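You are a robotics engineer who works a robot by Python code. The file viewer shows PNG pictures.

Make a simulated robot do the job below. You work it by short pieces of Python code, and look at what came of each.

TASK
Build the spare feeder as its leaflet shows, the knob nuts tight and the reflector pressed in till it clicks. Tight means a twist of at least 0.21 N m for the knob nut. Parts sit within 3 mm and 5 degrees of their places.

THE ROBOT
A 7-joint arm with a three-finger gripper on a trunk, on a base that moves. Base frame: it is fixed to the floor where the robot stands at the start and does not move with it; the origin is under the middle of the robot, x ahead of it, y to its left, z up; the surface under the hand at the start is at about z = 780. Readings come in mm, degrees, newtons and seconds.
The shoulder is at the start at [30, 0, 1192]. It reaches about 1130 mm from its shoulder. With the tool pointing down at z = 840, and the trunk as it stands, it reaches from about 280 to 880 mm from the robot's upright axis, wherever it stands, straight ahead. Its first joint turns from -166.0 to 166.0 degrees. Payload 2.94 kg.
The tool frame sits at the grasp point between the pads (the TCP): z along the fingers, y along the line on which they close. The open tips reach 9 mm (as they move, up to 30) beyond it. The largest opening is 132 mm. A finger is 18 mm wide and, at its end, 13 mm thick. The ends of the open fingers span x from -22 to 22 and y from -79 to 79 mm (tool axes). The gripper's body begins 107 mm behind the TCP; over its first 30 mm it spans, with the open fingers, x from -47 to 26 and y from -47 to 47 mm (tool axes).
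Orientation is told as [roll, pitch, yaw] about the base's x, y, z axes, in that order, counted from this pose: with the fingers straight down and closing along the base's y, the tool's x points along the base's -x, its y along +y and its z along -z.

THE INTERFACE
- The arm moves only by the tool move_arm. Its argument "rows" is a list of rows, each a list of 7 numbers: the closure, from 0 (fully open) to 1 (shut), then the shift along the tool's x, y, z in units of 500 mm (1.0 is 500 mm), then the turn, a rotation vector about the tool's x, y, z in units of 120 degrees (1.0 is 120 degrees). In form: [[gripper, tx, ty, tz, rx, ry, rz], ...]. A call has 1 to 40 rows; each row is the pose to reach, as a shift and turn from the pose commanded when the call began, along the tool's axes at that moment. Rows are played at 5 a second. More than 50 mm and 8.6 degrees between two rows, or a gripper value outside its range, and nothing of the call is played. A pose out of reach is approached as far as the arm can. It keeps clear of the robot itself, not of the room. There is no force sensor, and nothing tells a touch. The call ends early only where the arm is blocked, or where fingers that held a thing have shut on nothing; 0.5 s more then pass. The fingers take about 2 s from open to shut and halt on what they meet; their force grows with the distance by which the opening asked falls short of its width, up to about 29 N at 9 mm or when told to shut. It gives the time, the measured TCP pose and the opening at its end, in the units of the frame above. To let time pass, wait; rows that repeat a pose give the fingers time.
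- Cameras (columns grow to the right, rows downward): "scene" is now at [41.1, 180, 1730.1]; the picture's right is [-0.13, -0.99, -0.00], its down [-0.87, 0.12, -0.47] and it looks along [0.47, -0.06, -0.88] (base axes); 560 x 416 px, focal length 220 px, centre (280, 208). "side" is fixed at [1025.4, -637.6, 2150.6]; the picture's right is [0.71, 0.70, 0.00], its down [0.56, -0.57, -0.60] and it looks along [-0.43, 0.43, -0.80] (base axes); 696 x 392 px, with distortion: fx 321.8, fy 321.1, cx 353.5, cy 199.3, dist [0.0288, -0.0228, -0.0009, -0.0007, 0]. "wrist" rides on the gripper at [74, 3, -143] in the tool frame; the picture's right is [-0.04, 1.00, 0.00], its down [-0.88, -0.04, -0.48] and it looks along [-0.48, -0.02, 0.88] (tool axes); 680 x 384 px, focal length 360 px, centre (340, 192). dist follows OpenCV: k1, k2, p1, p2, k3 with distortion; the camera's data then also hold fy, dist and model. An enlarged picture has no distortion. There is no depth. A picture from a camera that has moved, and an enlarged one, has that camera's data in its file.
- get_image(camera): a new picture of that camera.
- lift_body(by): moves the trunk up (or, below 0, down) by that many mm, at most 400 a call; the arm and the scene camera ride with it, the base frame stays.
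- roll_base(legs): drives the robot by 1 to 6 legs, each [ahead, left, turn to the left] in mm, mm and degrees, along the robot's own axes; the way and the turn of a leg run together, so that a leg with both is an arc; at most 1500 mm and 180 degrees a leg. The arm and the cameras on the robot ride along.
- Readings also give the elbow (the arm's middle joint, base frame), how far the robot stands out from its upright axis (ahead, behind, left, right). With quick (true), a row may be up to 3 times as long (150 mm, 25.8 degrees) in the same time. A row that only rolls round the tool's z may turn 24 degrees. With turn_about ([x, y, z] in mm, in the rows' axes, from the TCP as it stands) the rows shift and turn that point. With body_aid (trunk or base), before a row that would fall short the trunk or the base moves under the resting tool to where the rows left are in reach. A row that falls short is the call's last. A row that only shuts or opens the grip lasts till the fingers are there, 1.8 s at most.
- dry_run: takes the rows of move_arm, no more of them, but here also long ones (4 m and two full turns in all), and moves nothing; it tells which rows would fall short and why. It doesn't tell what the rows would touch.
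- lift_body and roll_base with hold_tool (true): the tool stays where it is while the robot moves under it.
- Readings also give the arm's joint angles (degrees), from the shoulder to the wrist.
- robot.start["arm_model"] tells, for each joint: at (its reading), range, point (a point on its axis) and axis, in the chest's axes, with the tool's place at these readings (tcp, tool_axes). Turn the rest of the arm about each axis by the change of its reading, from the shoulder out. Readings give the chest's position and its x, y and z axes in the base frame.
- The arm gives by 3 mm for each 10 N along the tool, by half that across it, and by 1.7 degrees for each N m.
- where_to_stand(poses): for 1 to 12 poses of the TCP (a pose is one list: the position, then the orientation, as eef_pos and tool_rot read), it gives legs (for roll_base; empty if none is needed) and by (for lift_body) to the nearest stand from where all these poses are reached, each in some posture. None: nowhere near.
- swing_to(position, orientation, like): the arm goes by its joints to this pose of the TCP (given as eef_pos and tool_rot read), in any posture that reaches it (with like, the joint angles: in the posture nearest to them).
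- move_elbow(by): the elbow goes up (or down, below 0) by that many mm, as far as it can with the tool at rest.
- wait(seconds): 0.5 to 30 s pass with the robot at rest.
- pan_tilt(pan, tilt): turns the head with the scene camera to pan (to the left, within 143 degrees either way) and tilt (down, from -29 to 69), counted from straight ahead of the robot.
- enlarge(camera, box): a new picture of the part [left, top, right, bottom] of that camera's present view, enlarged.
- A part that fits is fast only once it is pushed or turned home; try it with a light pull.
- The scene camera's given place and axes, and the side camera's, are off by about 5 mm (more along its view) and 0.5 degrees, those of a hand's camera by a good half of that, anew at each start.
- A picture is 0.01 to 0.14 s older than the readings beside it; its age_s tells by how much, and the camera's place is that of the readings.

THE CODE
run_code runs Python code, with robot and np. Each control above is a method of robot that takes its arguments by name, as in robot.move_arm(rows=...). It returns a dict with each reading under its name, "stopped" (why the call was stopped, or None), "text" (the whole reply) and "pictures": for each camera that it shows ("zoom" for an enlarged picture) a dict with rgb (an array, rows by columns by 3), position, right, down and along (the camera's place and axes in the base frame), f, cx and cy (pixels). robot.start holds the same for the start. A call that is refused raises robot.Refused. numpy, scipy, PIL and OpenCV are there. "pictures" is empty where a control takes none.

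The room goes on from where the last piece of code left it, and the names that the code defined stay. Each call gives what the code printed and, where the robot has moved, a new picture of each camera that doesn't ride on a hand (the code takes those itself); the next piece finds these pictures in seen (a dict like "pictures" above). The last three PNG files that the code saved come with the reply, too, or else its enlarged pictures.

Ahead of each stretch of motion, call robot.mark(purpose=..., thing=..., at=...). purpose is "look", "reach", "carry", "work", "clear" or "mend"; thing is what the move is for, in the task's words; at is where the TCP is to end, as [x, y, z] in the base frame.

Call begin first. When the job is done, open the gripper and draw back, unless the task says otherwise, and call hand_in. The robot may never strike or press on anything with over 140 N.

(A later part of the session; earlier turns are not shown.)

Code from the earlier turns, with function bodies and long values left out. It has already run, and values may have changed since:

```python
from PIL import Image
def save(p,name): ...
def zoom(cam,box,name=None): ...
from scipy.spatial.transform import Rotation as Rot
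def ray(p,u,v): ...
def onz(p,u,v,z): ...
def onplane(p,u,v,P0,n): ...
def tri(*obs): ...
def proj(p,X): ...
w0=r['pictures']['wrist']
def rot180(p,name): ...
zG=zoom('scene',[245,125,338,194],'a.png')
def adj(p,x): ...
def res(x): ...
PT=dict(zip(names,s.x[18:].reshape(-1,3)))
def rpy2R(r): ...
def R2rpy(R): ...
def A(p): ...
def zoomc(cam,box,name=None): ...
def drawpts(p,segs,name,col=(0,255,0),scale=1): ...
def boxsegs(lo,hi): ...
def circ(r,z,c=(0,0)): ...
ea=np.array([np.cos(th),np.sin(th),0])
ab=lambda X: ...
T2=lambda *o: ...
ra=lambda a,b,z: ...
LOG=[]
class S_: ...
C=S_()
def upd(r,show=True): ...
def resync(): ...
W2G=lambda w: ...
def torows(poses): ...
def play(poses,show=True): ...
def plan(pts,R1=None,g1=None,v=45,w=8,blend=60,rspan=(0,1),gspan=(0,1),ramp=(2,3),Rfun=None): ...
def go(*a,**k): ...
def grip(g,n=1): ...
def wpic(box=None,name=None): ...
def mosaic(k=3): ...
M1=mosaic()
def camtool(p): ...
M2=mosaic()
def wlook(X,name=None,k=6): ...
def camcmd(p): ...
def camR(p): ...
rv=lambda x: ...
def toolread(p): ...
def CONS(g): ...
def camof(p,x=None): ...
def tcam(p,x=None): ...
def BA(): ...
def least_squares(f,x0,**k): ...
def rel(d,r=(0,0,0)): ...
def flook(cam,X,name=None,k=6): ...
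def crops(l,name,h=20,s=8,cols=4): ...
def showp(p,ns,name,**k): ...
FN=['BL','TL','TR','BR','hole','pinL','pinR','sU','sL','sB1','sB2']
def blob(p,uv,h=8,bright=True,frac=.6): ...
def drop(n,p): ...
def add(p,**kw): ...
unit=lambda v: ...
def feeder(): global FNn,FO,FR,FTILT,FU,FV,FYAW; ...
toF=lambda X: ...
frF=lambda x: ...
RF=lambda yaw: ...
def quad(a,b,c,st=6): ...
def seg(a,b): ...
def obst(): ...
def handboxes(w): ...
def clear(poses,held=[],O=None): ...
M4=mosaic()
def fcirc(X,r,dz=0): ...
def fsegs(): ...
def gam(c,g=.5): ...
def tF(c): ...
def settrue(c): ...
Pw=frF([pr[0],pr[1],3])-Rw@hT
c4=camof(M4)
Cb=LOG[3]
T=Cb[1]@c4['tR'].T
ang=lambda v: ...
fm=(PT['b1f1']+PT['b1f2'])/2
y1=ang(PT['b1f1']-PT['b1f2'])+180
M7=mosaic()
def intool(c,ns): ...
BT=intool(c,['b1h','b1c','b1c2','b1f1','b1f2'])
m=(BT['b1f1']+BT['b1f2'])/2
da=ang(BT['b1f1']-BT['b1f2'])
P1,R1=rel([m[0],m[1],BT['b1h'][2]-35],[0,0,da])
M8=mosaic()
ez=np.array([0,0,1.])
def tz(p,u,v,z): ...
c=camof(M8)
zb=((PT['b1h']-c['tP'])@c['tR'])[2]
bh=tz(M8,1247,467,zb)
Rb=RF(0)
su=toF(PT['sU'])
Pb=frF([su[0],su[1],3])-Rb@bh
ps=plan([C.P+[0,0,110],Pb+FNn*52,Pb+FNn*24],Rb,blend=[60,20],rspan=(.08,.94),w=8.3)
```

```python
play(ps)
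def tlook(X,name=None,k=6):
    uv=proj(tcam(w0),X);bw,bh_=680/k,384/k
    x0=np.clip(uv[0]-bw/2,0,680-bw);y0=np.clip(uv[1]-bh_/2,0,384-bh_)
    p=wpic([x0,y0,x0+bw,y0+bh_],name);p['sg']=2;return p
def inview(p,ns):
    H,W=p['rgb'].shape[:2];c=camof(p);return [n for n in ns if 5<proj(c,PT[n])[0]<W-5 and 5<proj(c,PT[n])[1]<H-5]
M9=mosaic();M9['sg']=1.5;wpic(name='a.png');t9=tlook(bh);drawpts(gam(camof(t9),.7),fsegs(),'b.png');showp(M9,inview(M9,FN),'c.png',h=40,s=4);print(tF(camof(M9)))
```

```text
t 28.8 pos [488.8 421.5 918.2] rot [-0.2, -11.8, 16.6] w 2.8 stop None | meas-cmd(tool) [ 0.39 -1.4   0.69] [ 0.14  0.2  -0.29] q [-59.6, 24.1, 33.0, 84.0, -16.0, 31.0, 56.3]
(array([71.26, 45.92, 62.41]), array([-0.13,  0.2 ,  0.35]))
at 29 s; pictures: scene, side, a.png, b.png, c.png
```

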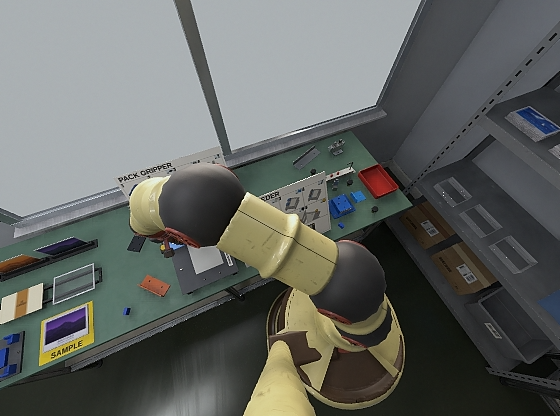

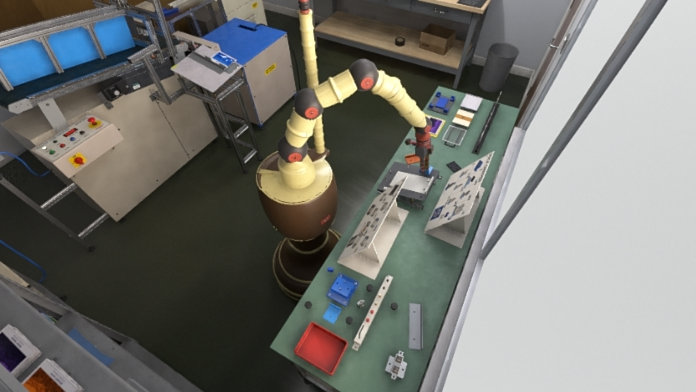

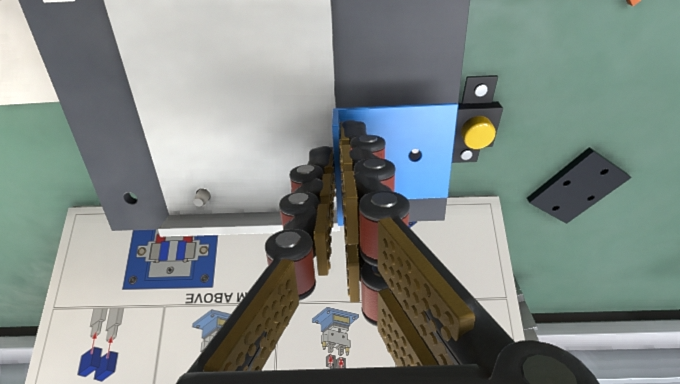

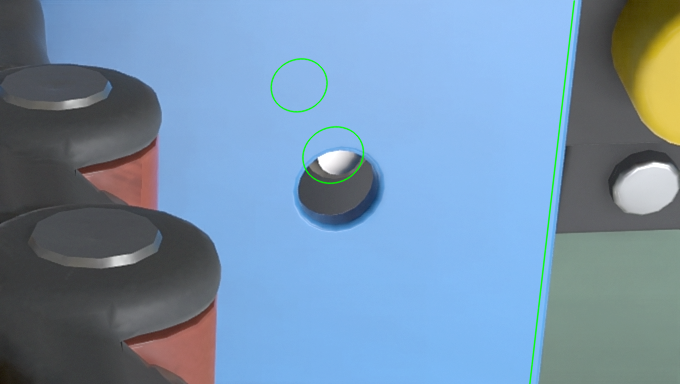

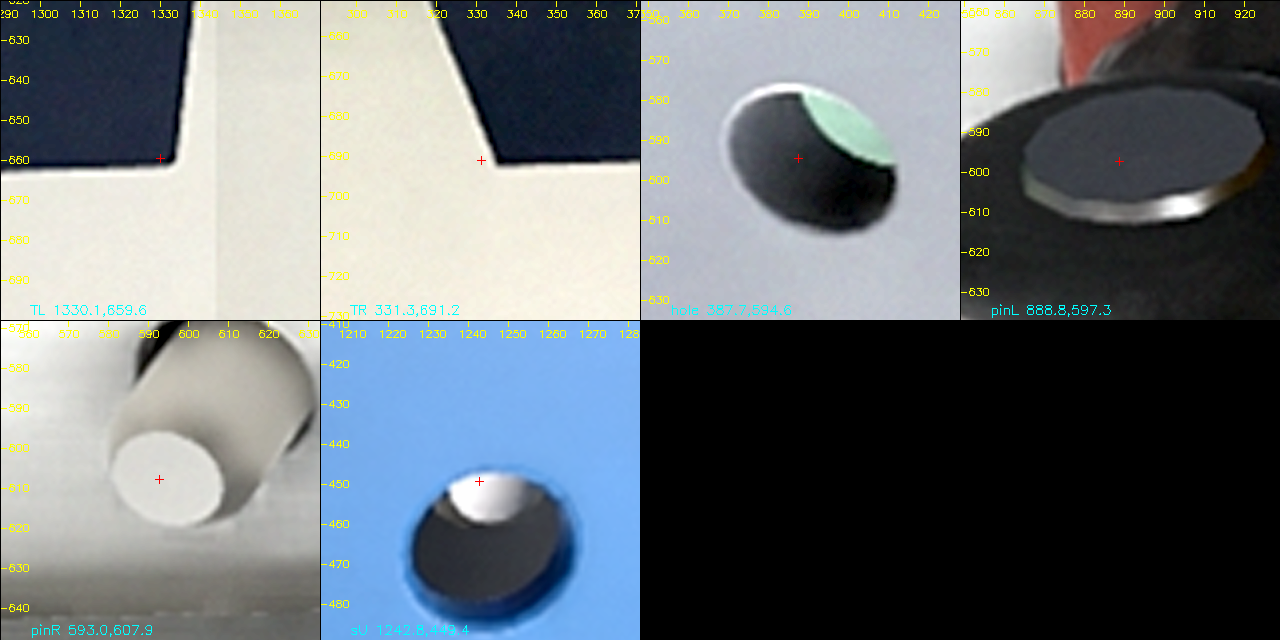

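```python
add(M9,TL=(1334,661.3),TR=(335.3,693),hole=(390.3,594.8),pinR=(594.8,607.6));add(t9,sU=(341,153.5))
BA();feeder();c=camof(M9);print(tF(c),toF(C.P))
bh=tz(t9,338.5,189,zb);print(bh)
W=lambda c,X:toF(c['tP']+c['tR']@np.array(X))
print('hole-stud',W(c,bh)-toF(PT['sU']),'flange outer',W(c,[26,-1.6,zb]),W(c,[-28,-1.6,zb]))
g=M9['rgb'].mean(2)
for v in(20,150,280):
    row=g[v,960:1040];u=960+np.argmin(np.diff(row))+1;print(toF(onplane(c,u,v,frF([0,0,2]),FNn)))
```

```text
rms 0.39 max 2.3 he [ 1.86  0.7  -1.56 -0.02 -0.07  0.03] +- [0.43 0.4  0.76 0.08 0.08 0.07]
yaw 16.334931251982454 tilt 11.995536336753327 [447.52 362.56 843.7 ]
BL [291.87 436.68 816.42] [-131.38  114.91    0.02]
TL [538.45 508.77 871.01] [131.25 114.74   0.03]
TR [603.17 288.45 870.98] [ 131.38 -114.89   -0.03]
BR [356.59 216.33 816.4 ] [-131.25 -114.75   -0.02]
hole [573.75 301.66 865.77] [106.32 -93.94  -0.03]
pinL [538.13 407.97 877.17] [104.5   18.09  12.01]
pinR [555.74 348.52 877.17] [104.68 -43.91  11.97]
sU [486.17 465.77 876.93] [71.58 88.17 18.76]
sL [382.77 435.49 854.45] [-38.49  88.2   19.16]
sB1 [335.69 348.82 839.78] [-109.57   18.27   19.27]
sB2 [353.04 289.27 839.78] [-109.66  -43.76   19.29]
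(array([71.17, 45.3 , 62.23]), array([-0.15,  0.2 ,  0.32])) [70.84 46.35 61.88]
[-0.69 41.17 34.8 ]
hole-stud [-0.07 -1.79  8.56] flange outer [45.06 43.47 27.52] [99.06 43.77 27.33]
[-0.8  44.17  2.  ]
[19.76 44.19  2.  ]
[42.64 44.22  2.  ]
at 29 s; pictures: none, as the robot has not moved
```

```python
def gof(d,r=0,**k):
    d=np.atleast_2d(np.array(d,float));return go([C.P+FR@x for x in d],rv(FNn*r)@C.R,**k)
gof([0,1.6,-5],-.2,v=8)
t10=tlook([-.78,41.47,34.8]);drawpts(gam(camof(t10),.7),fsegs(),'b.png');print(tF(camof(t10)))
```

```text
t 29.7 pos [489.7 423.  913. ] rot [0.2, -11.8, 16.1] w 2.8 stop None | meas-cmd(tool) [ 0.21 -1.81  1.04] [-0.16  0.2   0.  ] q [-59.7, 24.7, 33.3, 83.6, -16.1, 30.3, 57.1]
(array([70.16, 46.59, 56.52]), array([ 0.14,  0.13, -0.2 ]))
at 30 s; pictures: scene, side, b.png
```

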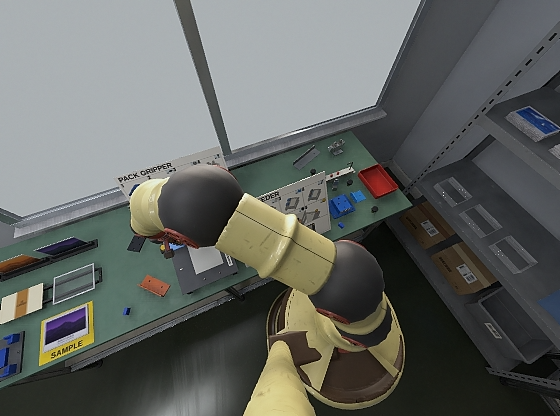

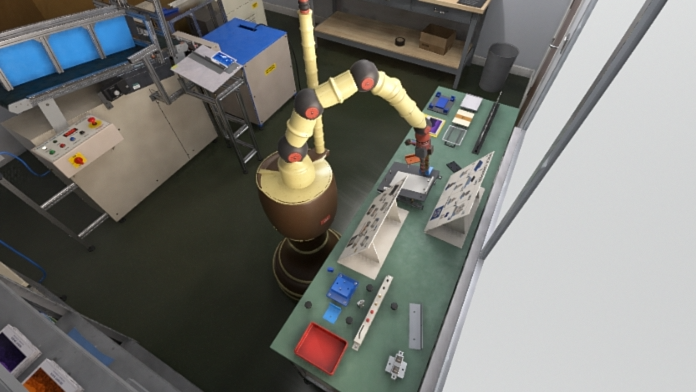

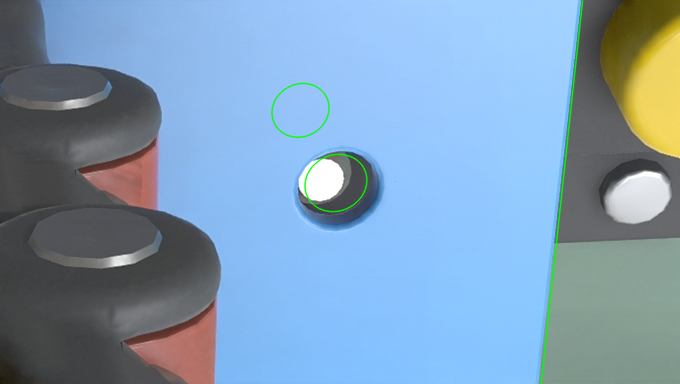

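```python
gof([[.2,-1,-1.5],[.2,-1,-19.3]],v=8,blend=1.5)
M11=mosaic();M11['sg']=1.5;t11=tlook([-.78,41.47,34.8],k=3);drawpts(gam(camof(t11),.7),fsegs(),'b.png');print(tF(camof(t11)),toF(C.P));flook('side',Pw+[-60,20,-30],'c.png')
```

```text
t 31.1 pos [492.4 423.7 894.7] rot [0.2, -11.9, 16.0] w 2.8 stop None | meas-cmd(tool) [ 1.49 -0.9   0.22] [-0.14  0.1   0.1 ] q [-59.4, 26.3, 33.9, 82.7, -16.7, 28.9, 57.6]
(array([69.74, 46.85, 37.69]), array([ 0.13,  0.03, -0.33])) [71.04 46.95 37.58]
at 31 s; pictures: scene, side, b.png, c.png
```

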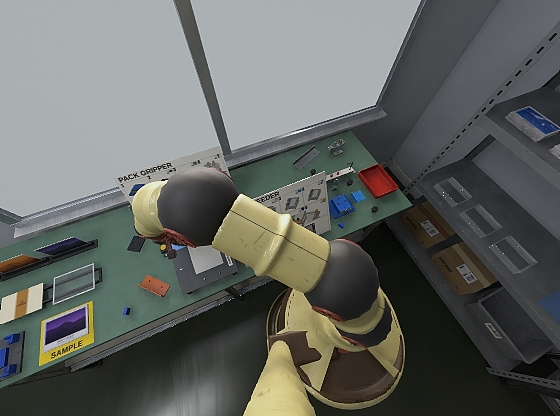

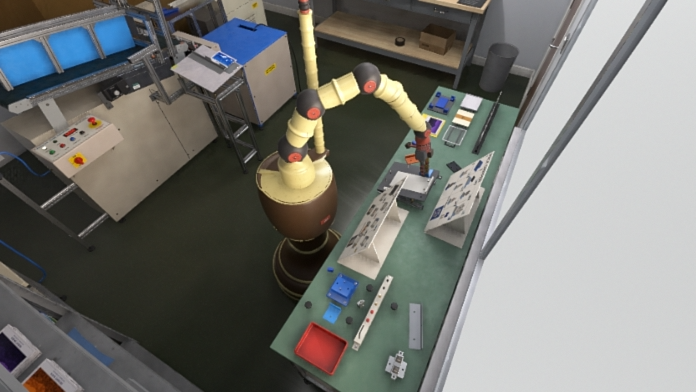

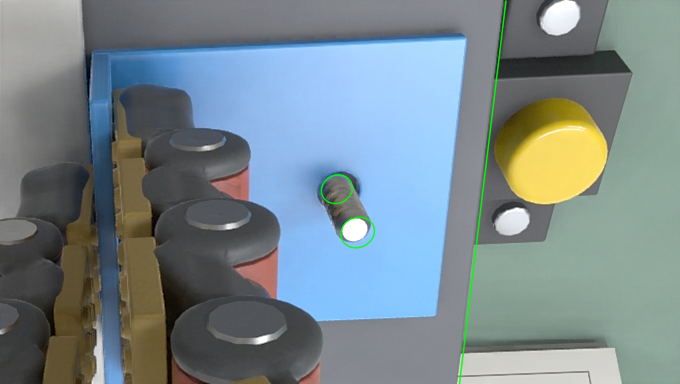

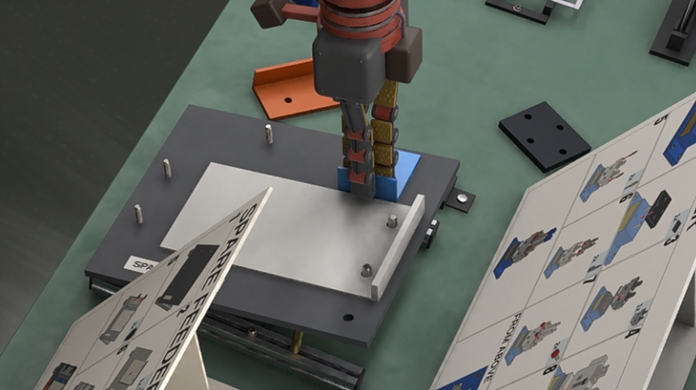

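```python
fm=(PT['b2f1']+PT['b2f2'])/2;y2=ang(PT['b2f2']-PT['b2f1']);print(fm,y2,ab(fm),[ab(onz(camof(M1),u,v,786)) for u,v in[(1005,343),(1072,540)]])
robot.mark(purpose='clear',thing='first blue shim of the spare feeder',at=(C.P+FNn*45).tolist())
grip(W2G(19))
robot.mark(purpose='reach',thing='second blue shim of the spare feeder',at=[fm[0],fm[1],817])
ps=plan([C.P+FNn*65,ra(450,70,995),ra(450,-390,990),[fm[0],fm[1],915],[fm[0],fm[1],855]],rpy2R([0,0,y2]),blend=[32,110,110,30],rspan=(.05,.5));cl=clear(ps);print(len(ps),cl)
assert cl['L1'][0]>25
play(ps)
def mos(): p=mosaic();p['sg']=1.5;return p
M12=mos();wpic(name='a.png');showp(M12,inview(M12,['b2h','b2c1','b2c2','b2f1','b2f2','bh1','bh2','k1','k2','k4','y1','y2']),'b.png',h=40,s=4)
```

```text
[ 647.9  -363.72  806.08] 16.33337545689888 [ 518.85 -531.86  806.08] [array([ 456.67, -506.75,  786.  ]), array([ 556.53, -508.  ,  786.  ])]
t 31.8 pos [492.2 423.7 894.7] rot [0.1, -11.7, 16.1] w 18.8 stop None | meas-cmd(tool) [ 1.68 -0.85  0.18] [-0.06  0.3   0.  ] q [-59.4, 26.4, 33.9, 82.6, -16.6, 29.0, 57.4]
25 {'L1': (21, 6.5, 5), 'L2': (134, -0.5, 5), 'feeder': (15, -0.5, 5), 'studs': (18, -0.5, 5)}
Traceback (most recent call last):
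  File "code37", line 7, in <module>
    assert cl['L1'][0]>25
           ^^^^^^^^^^^^^^
AssertionError
at 32 s; pictures: scene, side
```

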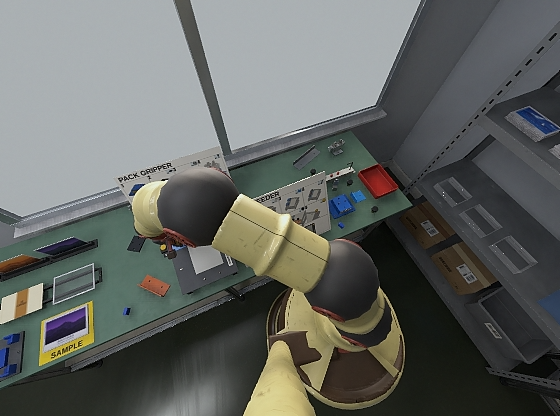

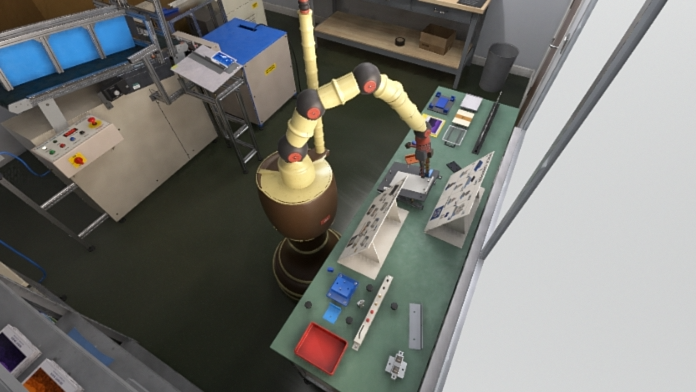

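```python
ps=plan([C.P+FNn*65,ra(455,110,1005),ra(455,-390,1000),[fm[0],fm[1],915],[fm[0],fm[1],855]],rpy2R([0,0,y2]),blend=[32,90,100,30],rspan=(.05,.35));cl=clear(ps);print(len(ps),cl)
assert cl['L1'][0]>30
play(ps)
def mos(): p=mosaic();p['sg']=1.5;return p
M12=mos();wpic(name='a.png');showp(M12,inview(M12,['b2h','b2c1','b2c2','b2f1','b2f2','bh1','bh2','k1','k2','k4','y1','y2']),'b.png',h=40,s=4)
```

```text
25 {'L1': (33, 17, 5), 'L2': (134, -0.5, 5), 'feeder': (15, -0.5, 5), 'studs': (18, -0.5, 5)}
t 37.3 pos [ 647.4 -363.9  856.3] rot [0.2, -0.1, 16.5] w 18.8 stop None | meas-cmd(tool) [ 0.53 -0.03 -1.3 ] [-0.2  -0.1  -0.17] q [26.6, 27.5, 33.8, 87.8, 0.5, 30.6, -43.5]
at 37 s; pictures: scene, side, a.png, b.png
```

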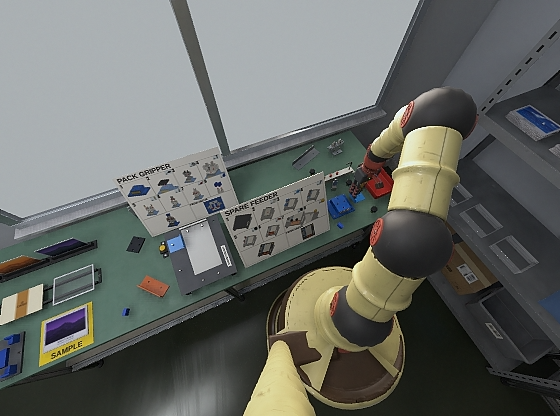

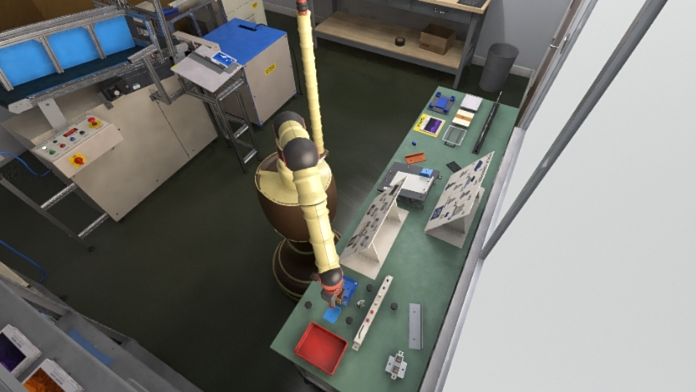

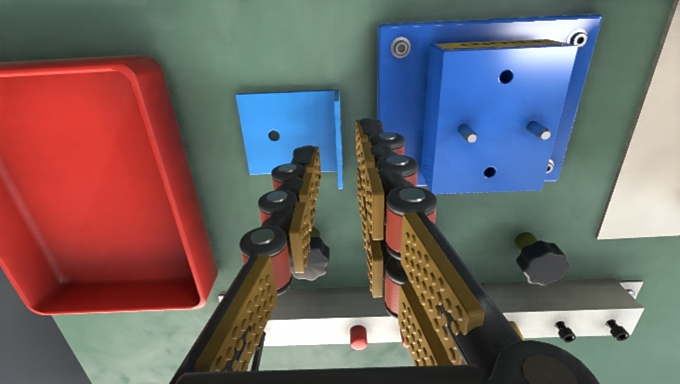

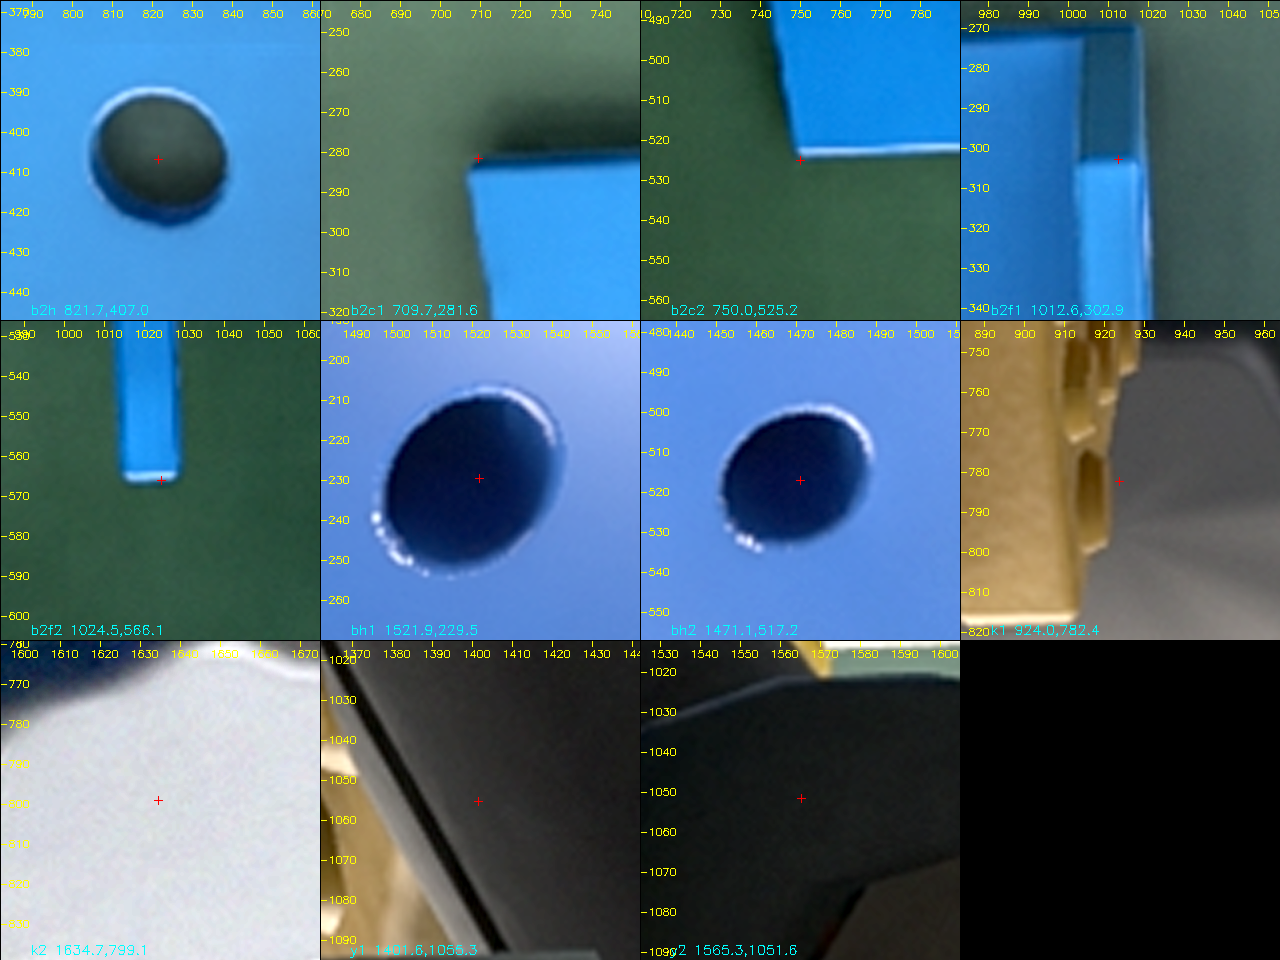

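```python
add(M12,b2h=(821.7,406),b2c1=(707,283.5),b2c2=(749.5,524.5),b2f1=(1010,303),b2f2=(1021.7,566.7),bh1=(1519,230),bh2=(1470,516.5))
BA();c=camof(M12)
BT=intool(c,['b2h','b2c1','b2c2','b2f1','b2f2']);print(BT,c['tP']-C.P,R2rpy(c['tR']))
m=(BT['b2f1']+BT['b2f2'])/2;da=ang(BT['b2f1']-BT['b2f2']);print(m,da)
P1,R1=rel([m[0],m[1]-.3,BT['b2h'][2]-36.5],[0,0,da/2])
ps=plan([P1],R1,v=30);play(ps+[(P1,R1,1.0)])
M13=mos();wpic(name='a.png');showp(M13,['b2h','b2c1','b2c2','b2f1','b2f2','bh1','bh2'],'b.png',h=40,s=4);Image.fromarray(M12['rgb'][660:880,1500:1760]).resize((780,660),3).save('c.png')
```

```text
rms 0.39 max 2.4 he [ 1.87  0.73 -1.57 -0.01 -0.07  0.03] +- [0.43 0.4  0.75 0.07 0.08 0.07]
{'b2h': array([  0.12, -41.58,  74.77]), 'b2c1': array([ 27.12, -60.92,  74.71]), 'b2c2': array([-26.94, -61.42,  74.8 ]), 'b2f1': array([26.52,  0.21, 50.2 ]), 'b2f2': array([-27.31,   0.  ,  50.37])} [-0.32 -0.57  1.26] [ 0.12 -0.17 16.49]
[-0.4   0.11 50.29] 0.217801680987462
t 40.1 pos [ 648.2 -363.2  816.5] rot [0.2, -0.1, 16.4] w 3.0 stop None | meas-cmd(tool) [-0.03  0.61  0.23] [-0.2  -0.1  -0.18] q [26.5, 31.4, 35.0, 85.8, 0.6, 27.6, -43.3]
at 40 s; pictures: scene, side, a.png, b.png, c.png
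```

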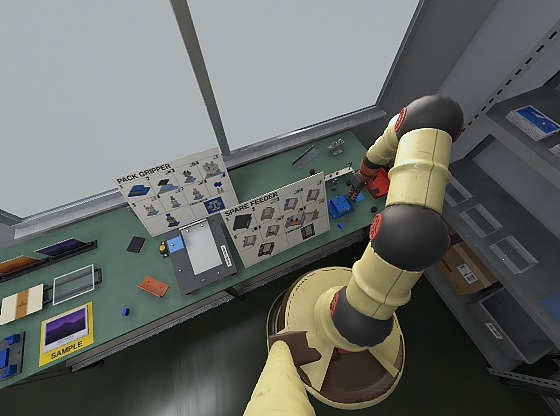

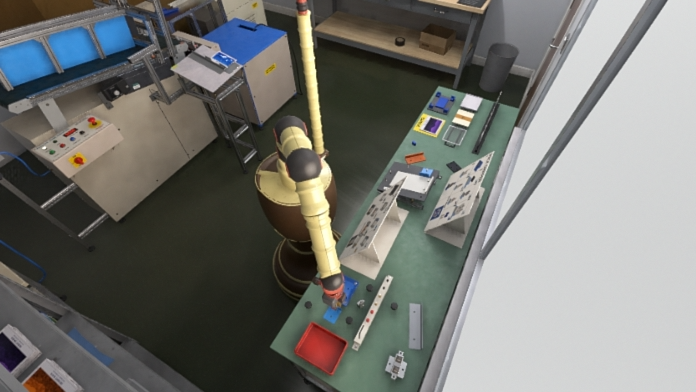

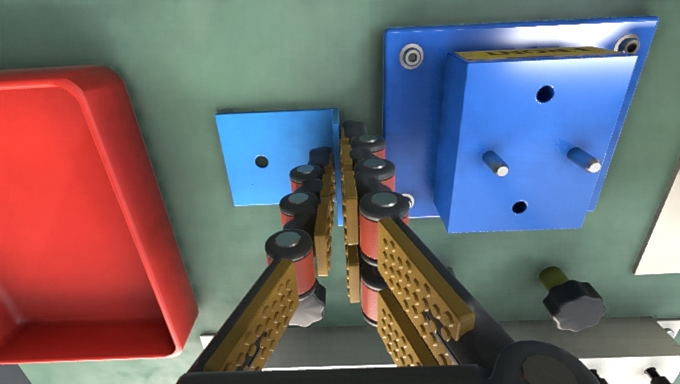

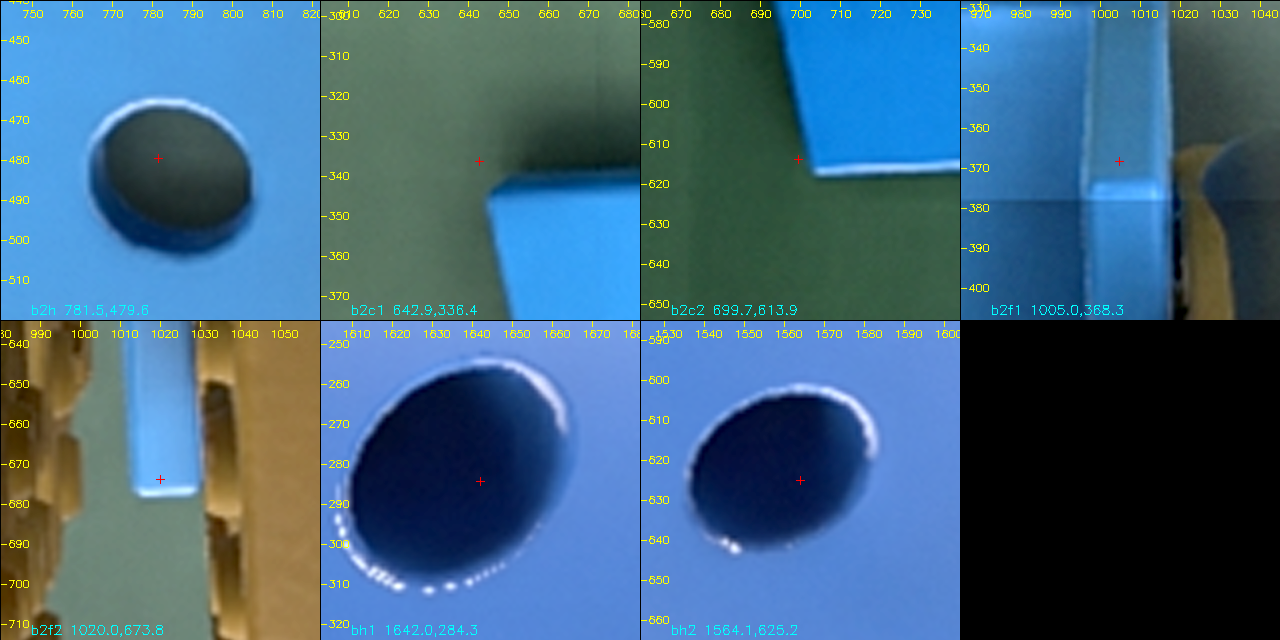

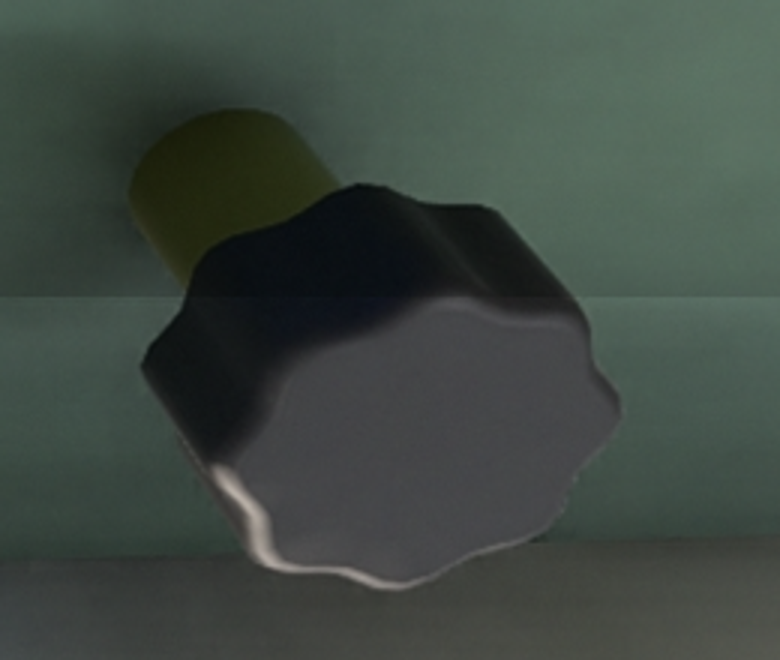

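```python
add(M13,bh1=(1636,282.5),bh2=(1559.3,622));BA();feeder();c=camof(M13);zb=((PT['b2h']-c['tP'])@c['tR'])[2];print(zb,c['tP']-C.P)
bh=tz(M13,784.7,484.3,zb);print(bh,tz(M13,644.5,345,zb),tz(M13,703.5,618.5,zb),tz(M13,1006.5,373,zb-24.6),tz(M13,1021.5,678.5,zb-24.6))
def Ryaw(R1,dyaw):
    Rs=C.R.copy();Z=Rot.from_matrix((Rs@rv([0,0,-dyaw])).T@R1).as_rotvec();dy=dyaw-np.degrees(Z[2])
    T=Rot.from_matrix(R1@(Rs@rv([0,0,-dy])).T).as_rotvec()
    return lambda f:Rot.from_rotvec(T*f).as_matrix()@Rs@rv([0,0,-dy*f])
Rb=RF(180);sl=toF(PT['sL']);Pb=frF([sl[0],sl[1],3])-Rb@bh
robot.mark(purpose='carry',thing='second blue shim of the spare feeder',at=Pb.tolist())
ps=plan([C.P+[0,0,100],ra(420,-390,1025),ra(420,110,1025),Pb+FNn*70,Pb+FNn*23],Rb,blend=[45,100,90,30],rspan=(.08,.94),w=8.2,Rfun=Ryaw(Rb,180));cl=clear(ps,[([-27,-63,10],[27,2,40])]);print(len(ps),cl)
assert cl['L1'][0]>28
play(ps)
M14=mos();wpic(name='a.png');t14=tlook(bh);drawpts(gam(camof(t14),.7),fsegs(),'b.png');showp(M14,inview(M14,FN+['oh1','oh2']),'c.png',h=40,s=4);print(tF(camof(M14)),toF(C.P))
```

```text
rms 0.39 max 2.4 he [ 1.88  0.74 -1.6  -0.   -0.07  0.03] +- [0.43 0.4  0.75 0.07 0.08 0.06]
yaw 16.334741871286045 tilt 12.005963445504085 [447.49 362.52 843.6 ]
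BL [291.79 436.68 816.28] [-131.43  114.96    0.03]
TL [538.43 508.78 870.94] [131.29 114.78   0.03]
TR [603.19 288.37 870.91] [ 131.43 -114.94   -0.03]
BR [356.54 216.24 816.26] [-131.29 -114.8    -0.03]
hole [573.75 301.59 865.69] [106.35 -93.98  -0.03]
pinL [538.11 407.94 877.09] [104.53  18.1   12.01]
pinR [555.73 348.47 877.09] [104.7  -43.92  11.97]
sU [486.15 465.77 876.83] [71.6  88.22 18.75]
sL [382.71 435.48 854.35] [-38.5   88.23  19.18]
sB1 [335.62 348.78 839.64] [-109.6    18.28   19.27]
sB2 [352.99 289.21 839.64] [-109.69  -43.77   19.28]
34.814830380845386 [-0.12  0.6  -0.49]
[ -0.43 -41.77  34.81] [ 26.1  -61.67  34.81] [-27.69 -61.57  34.81] [26.33 -0.08 10.21] [-27.83  -0.25  10.21]
28 {'L1': (37, 8.5, 9), 'L2': (218, 27, 9), 'feeder': (21, 27, 9), 'studs': (2, 27, 9)}
t 46.7 pos [386.3 392.3 895.4] rot [0.0, 11.9, -163.7] w 3.0 stop None | meas-cmd(tool) [-0.4   0.67 -0.33] [-0.01 -0.11  0.03] q [-67.6, 19.1, 36.3, 94.8, -23.5, 23.8, -107.5]
(array([-37.81,  45.91,  60.37]), array([  0.05,  -0.16, 179.99])) [-38.07  46.46  60.81]
at 47 s; pictures: scene, side, a.png, b.png, c.png
```

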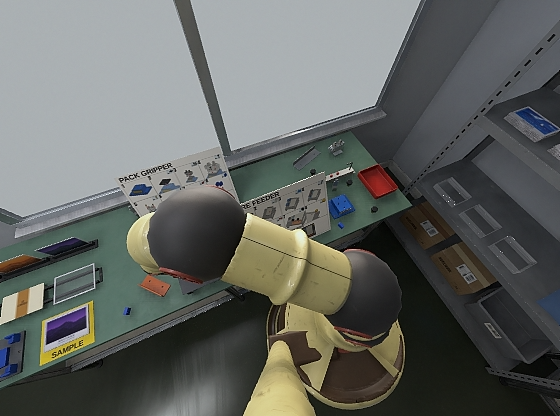

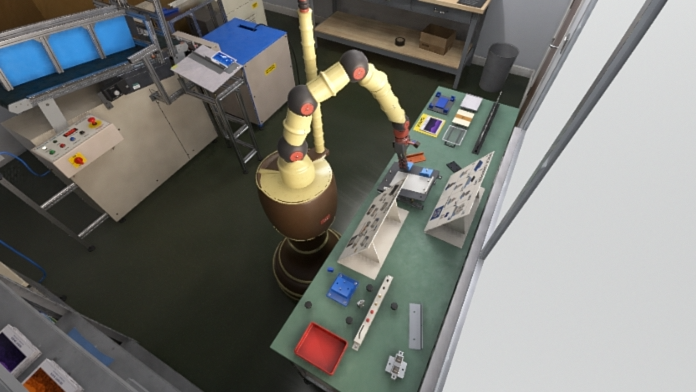

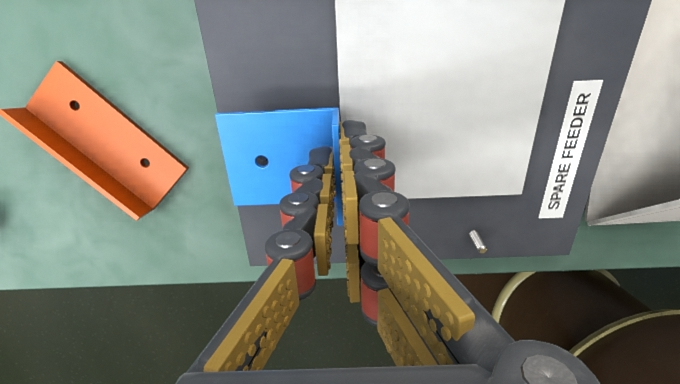

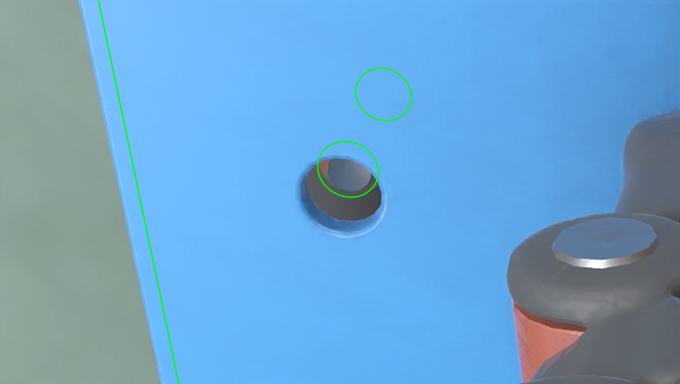

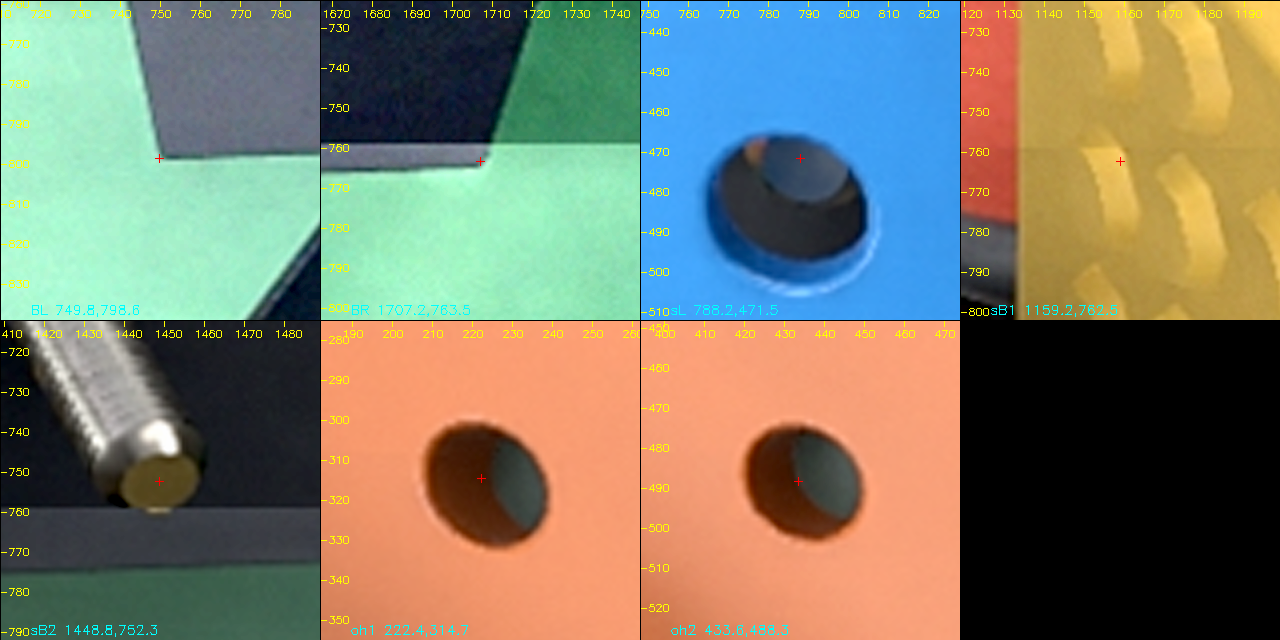

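```python
add(M14,BL=(749.8,799.2),BR=(1708.7,765),sB2=(1448.7,752.7),oh1=(223.5,316),oh2=(434.7,488.7));add(t14,sL=(349,172))
BA();feeder();c=camof(M14);print(tF(c),toF(C.P))
bh=tz(t14,343.5,196.5,zb);print(bh)
print('hole-stud',W(c,bh)-toF(PT['sL']),'cmd',toF(C.P+C.R@bh)-toF(PT['sL']),'flange outer',W(c,[26,1.4,zb]),W(c,[-28,1.3,zb]))
g=M14['rgb'].mean(2)
for v in(20,150,280):
    row=g[v,970:1050];u=970+np.argmax(np.diff(row))+1;print(toF(onplane(c,u,v,frF([0,0,2]),FNn)))
for u in(1250,1400,1540):
    row=g[560:620,u];v=560+np.argmin(np.diff(row))+1;print(toF(onplane(c,u,v,frF([0,0,2]),FNn)))
```

```text
rms 0.38 max 2.4 he [ 1.93  0.77 -1.64  0.01 -0.07  0.03] +- [0.4  0.38 0.74 0.06 0.08 0.06]
yaw 16.329026316886893 tilt 11.98289852384894 [447.47 362.47 843.64]
BL [291.8  436.68 816.38] [-131.38  114.98    0.01]
TL [538.43 508.81 870.92] [131.29 114.86   0.02]
TR [603.14 288.29 870.91] [ 131.39 -114.96   -0.02]
BR [356.51 216.12 816.37] [-131.3  -114.88   -0.01]
hole [573.72 301.53 865.71] [106.34 -93.98  -0.02]
pinL [538.09 407.91 877.09] [104.51  18.13  12.01]
pinR [555.71 348.43 877.09] [104.69 -43.91  11.97]
sU [486.11 465.77 876.81] [71.57 88.27 18.71]
sL [382.64 435.44 854.34] [-38.57  88.25  19.12]
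sB1 [335.61 348.8  839.47] [-109.64   18.33   19.  ]
sB2 [352.99 289.26 839.47] [-109.69  -43.7    19.01]
(array([-37.7 ,  46.03,  60.2 ]), array([  0.04,  -0.13, 180.  ])) [-38.08  46.5   60.75]
[ -0.59 -41.54  34.81]
hole-stud [ 0.21 -0.71  6.24] cmd [-0.09 -0.22  6.81] flange outer [-11.78  44.61  25.33] [-65.78  44.71  25.46]
[33.97 44.37  2.  ]
[13.62 44.35  2.  ]
[-9.05 44.33  2.  ]
[-78.5   -2.57   2.  ]
[-78.48 -34.71   2.  ]
[-78.6  -64.57   2.  ]
at 47 s; pictures: none, as the robot has not moved
```

```python
gof([[0,.35,-3],[0,.35,-22.9]],v=9,blend=1.5)
t15=tlook(bh+[0,15,0],k=3);drawpts(gam(camof(t15),.7),fsegs(),'b.png');print(tF(camof(t15)),toF(C.P));flook('side',Pw+[-60,20,-30],'c.png')
for n in('gh1','gh2','gc1','gc2','gf1','gf2'):print(n,PT[n],ab(PT[n]))
```

```text
t 48.3 pos [390.5 394.2 872.7] rot [0.1, 11.9, -163.7] w 3.0 stop None | meas-cmd(tool) [-0.64  0.38 -0.07] [-0.11 -0.11  0.03] q [-67.4, 21.3, 37.3, 93.1, -25.0, 22.4, -106.1]
(array([-38.08,  46.87,  37.59]), array([  0.04,  -0.19, 179.98])) [-38.08  46.85  37.85]
gh1 [ 896.39 -144.77  781.52] [ 819.05 -391.97  781.52]
gh2 [ 963.34 -231.87  781.56] [ 858.68 -494.43  781.56]
gc1 [ 859.7  -129.21  781.43] [ 788.24 -366.68  781.43]
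gc2 [ 968.71 -271.17  781.49] [ 852.73 -533.65  781.49]
gf1 [ 897.11 -100.52  808.48] [ 832.23 -349.72  808.48]
gf2 [1006.24 -242.58  808.45] [ 896.81 -516.81  808.45]
at 48 s; pictures: scene, side, b.png, c.png
```

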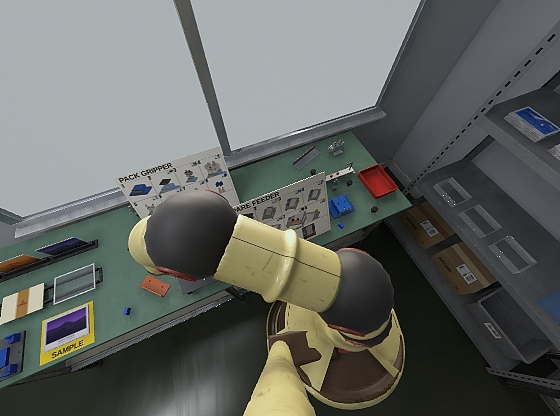

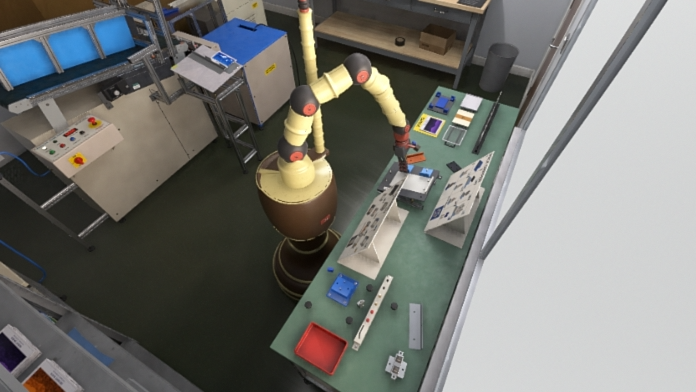

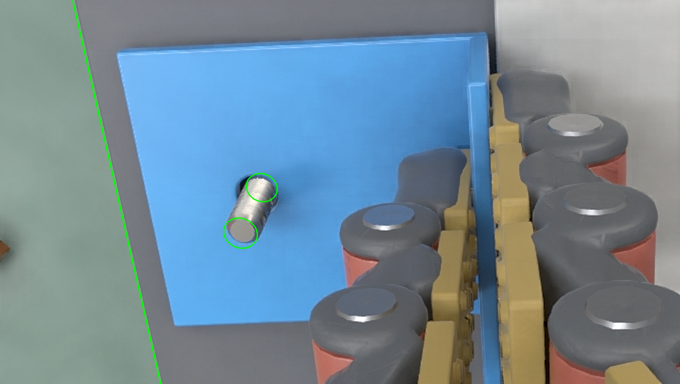

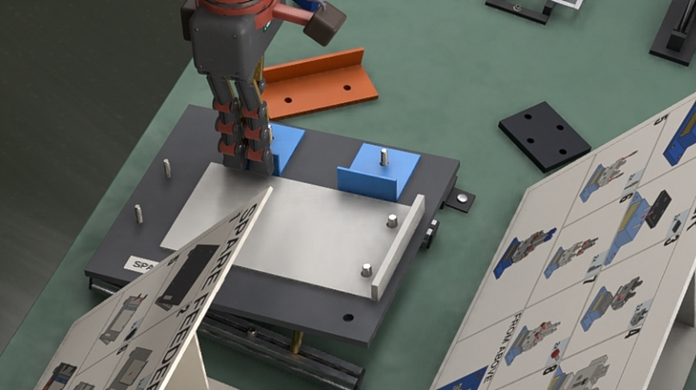

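```python
s15=flook('scene',[1020,-280,830],'a.png',k=4);d15=flook('side',[1000,-171,830],'b.png',k=3)
Image.fromarray(M2['rgb'][600:1152,0:1100]).save('c.png')
```

```text
at 48 s; pictures: a.png, b.png, c.png
```

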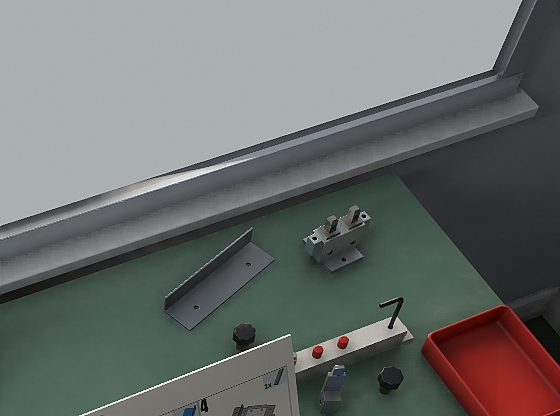

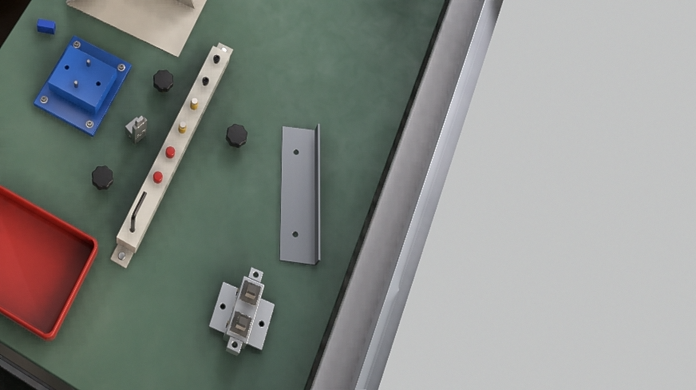

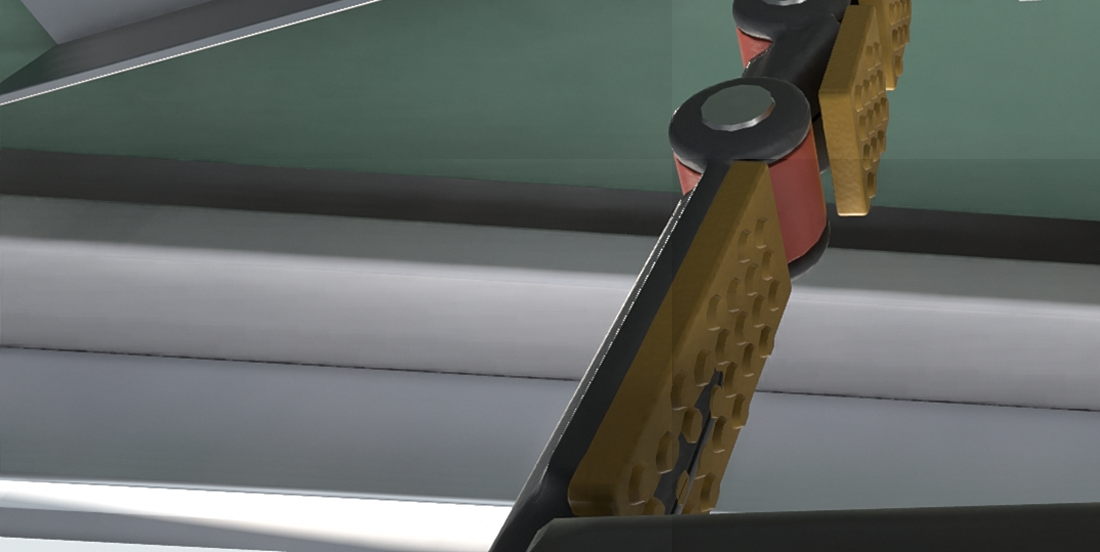

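```python
def line2d(*obs):
    A_=np.zeros((2,2));b_=np.zeros(2)
    for p,u,v in obs:
        o,d=ray(camof(p),u,v);o=ab(o)[[0,2]];d=unit(ab(d)[[0,2]]);M=np.eye(2)-np.outer(d,d);A_+=M;b_+=M@o
    return np.linalg.solve(A_,b_)
print('sill edge',line2d((d15,378,200),(M2,300,857)),'back',line2d((d15,418,200),(M2,300,963)))
print('mullion',[ab(onplane(camof(zG),u,v,ra(1010,0,0),ea)) for u,v in[(15,60)]])
fm=(PT['gf1']+PT['gf2'])/2;yg=ang(PT['gh1']-PT['gh2']);print(fm,yg)
g0=C.g;C.g=W2G(19)
ps=plan([C.P+FNn*75,ra(690,170,985),ra(705,-250,965),[fm[0],fm[1],915],[fm[0],fm[1],858]],rpy2R([0,0,yg]),g1=W2G(24),blend=[35,95,130,28],rspan=(.05,.85),gspan=(.2,.25));cl=clear(ps);print(len(ps),cl)
print(robot.dry_run(rows=torows(ps+[(np.array([fm[0],fm[1],816]),ps[-1][1],ps[-1][2])]))['text']);C.g=g0
```

```text
sill edge [939.24 809.4 ] back [987.36 803.21]
mullion [array([1010.  ,  -52.42,  849.56])]
[ 951.67 -171.55  808.46] 127.54297563005812
25 {'L1': (74, 7.5, 7), 'L2': (79, 11, 6), 'feeder': (15, -0.5, 5), 'studs': (18, -0.5, 6)}
every row is in reach
at 48 s; pictures: scene, side
```

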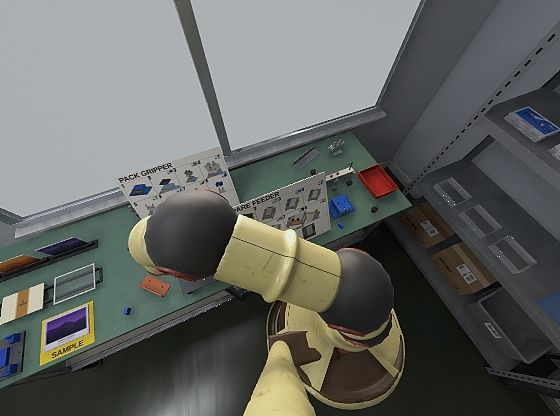

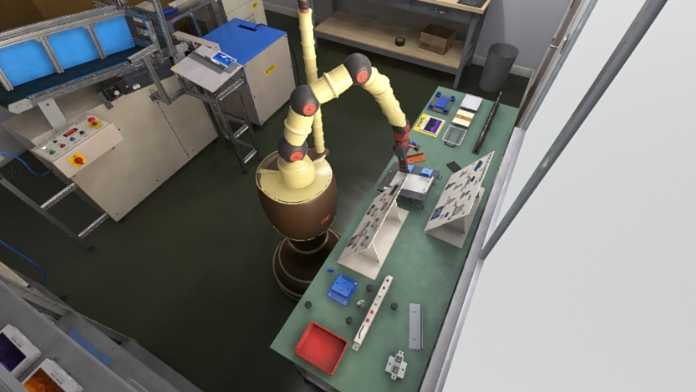

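```python
robot.mark(purpose='clear',thing='second blue shim of the spare feeder',at=(C.P+FNn*45).tolist())
grip(W2G(19))
robot.mark(purpose='reach',thing='grey side guide of the spare feeder',at=[fm[0],fm[1],818])
play(ps)
M16=mos();wpic(name='a.png');showp(M16,inview(M16,['gh1','gh2','gc1','gc2','gf1','gf2','y1','y2']),'b.png',h=40,s=4)
s16=flook('scene',[450,363,840],'c.png',k=5)
```

```text
t 49.5 pos [392.2 395.1 871.6] rot [0.1, 11.9, -163.7] w 18.4 stop None | meas-cmd(tool) [ 0.97 -0.    1.4 ] [-0.11 -0.11  0.03] q [-67.3, 21.5, 37.3, 93.1, -24.8, 22.4, -106.3]
t 55.5 pos [ 951.2 -172.5  857.3] rot [0.1, -0.3, 127.7] w 24.1 stop None | meas-cmd(tool) [0.47 0.96 0.7 ] [-0.1  -0.3  -0.16] q [4.4, 65.5, 11.2, 42.6, 0.2, 60.5, -132.1]
at 56 s; pictures: scene, side, a.png, b.png, c.png
```

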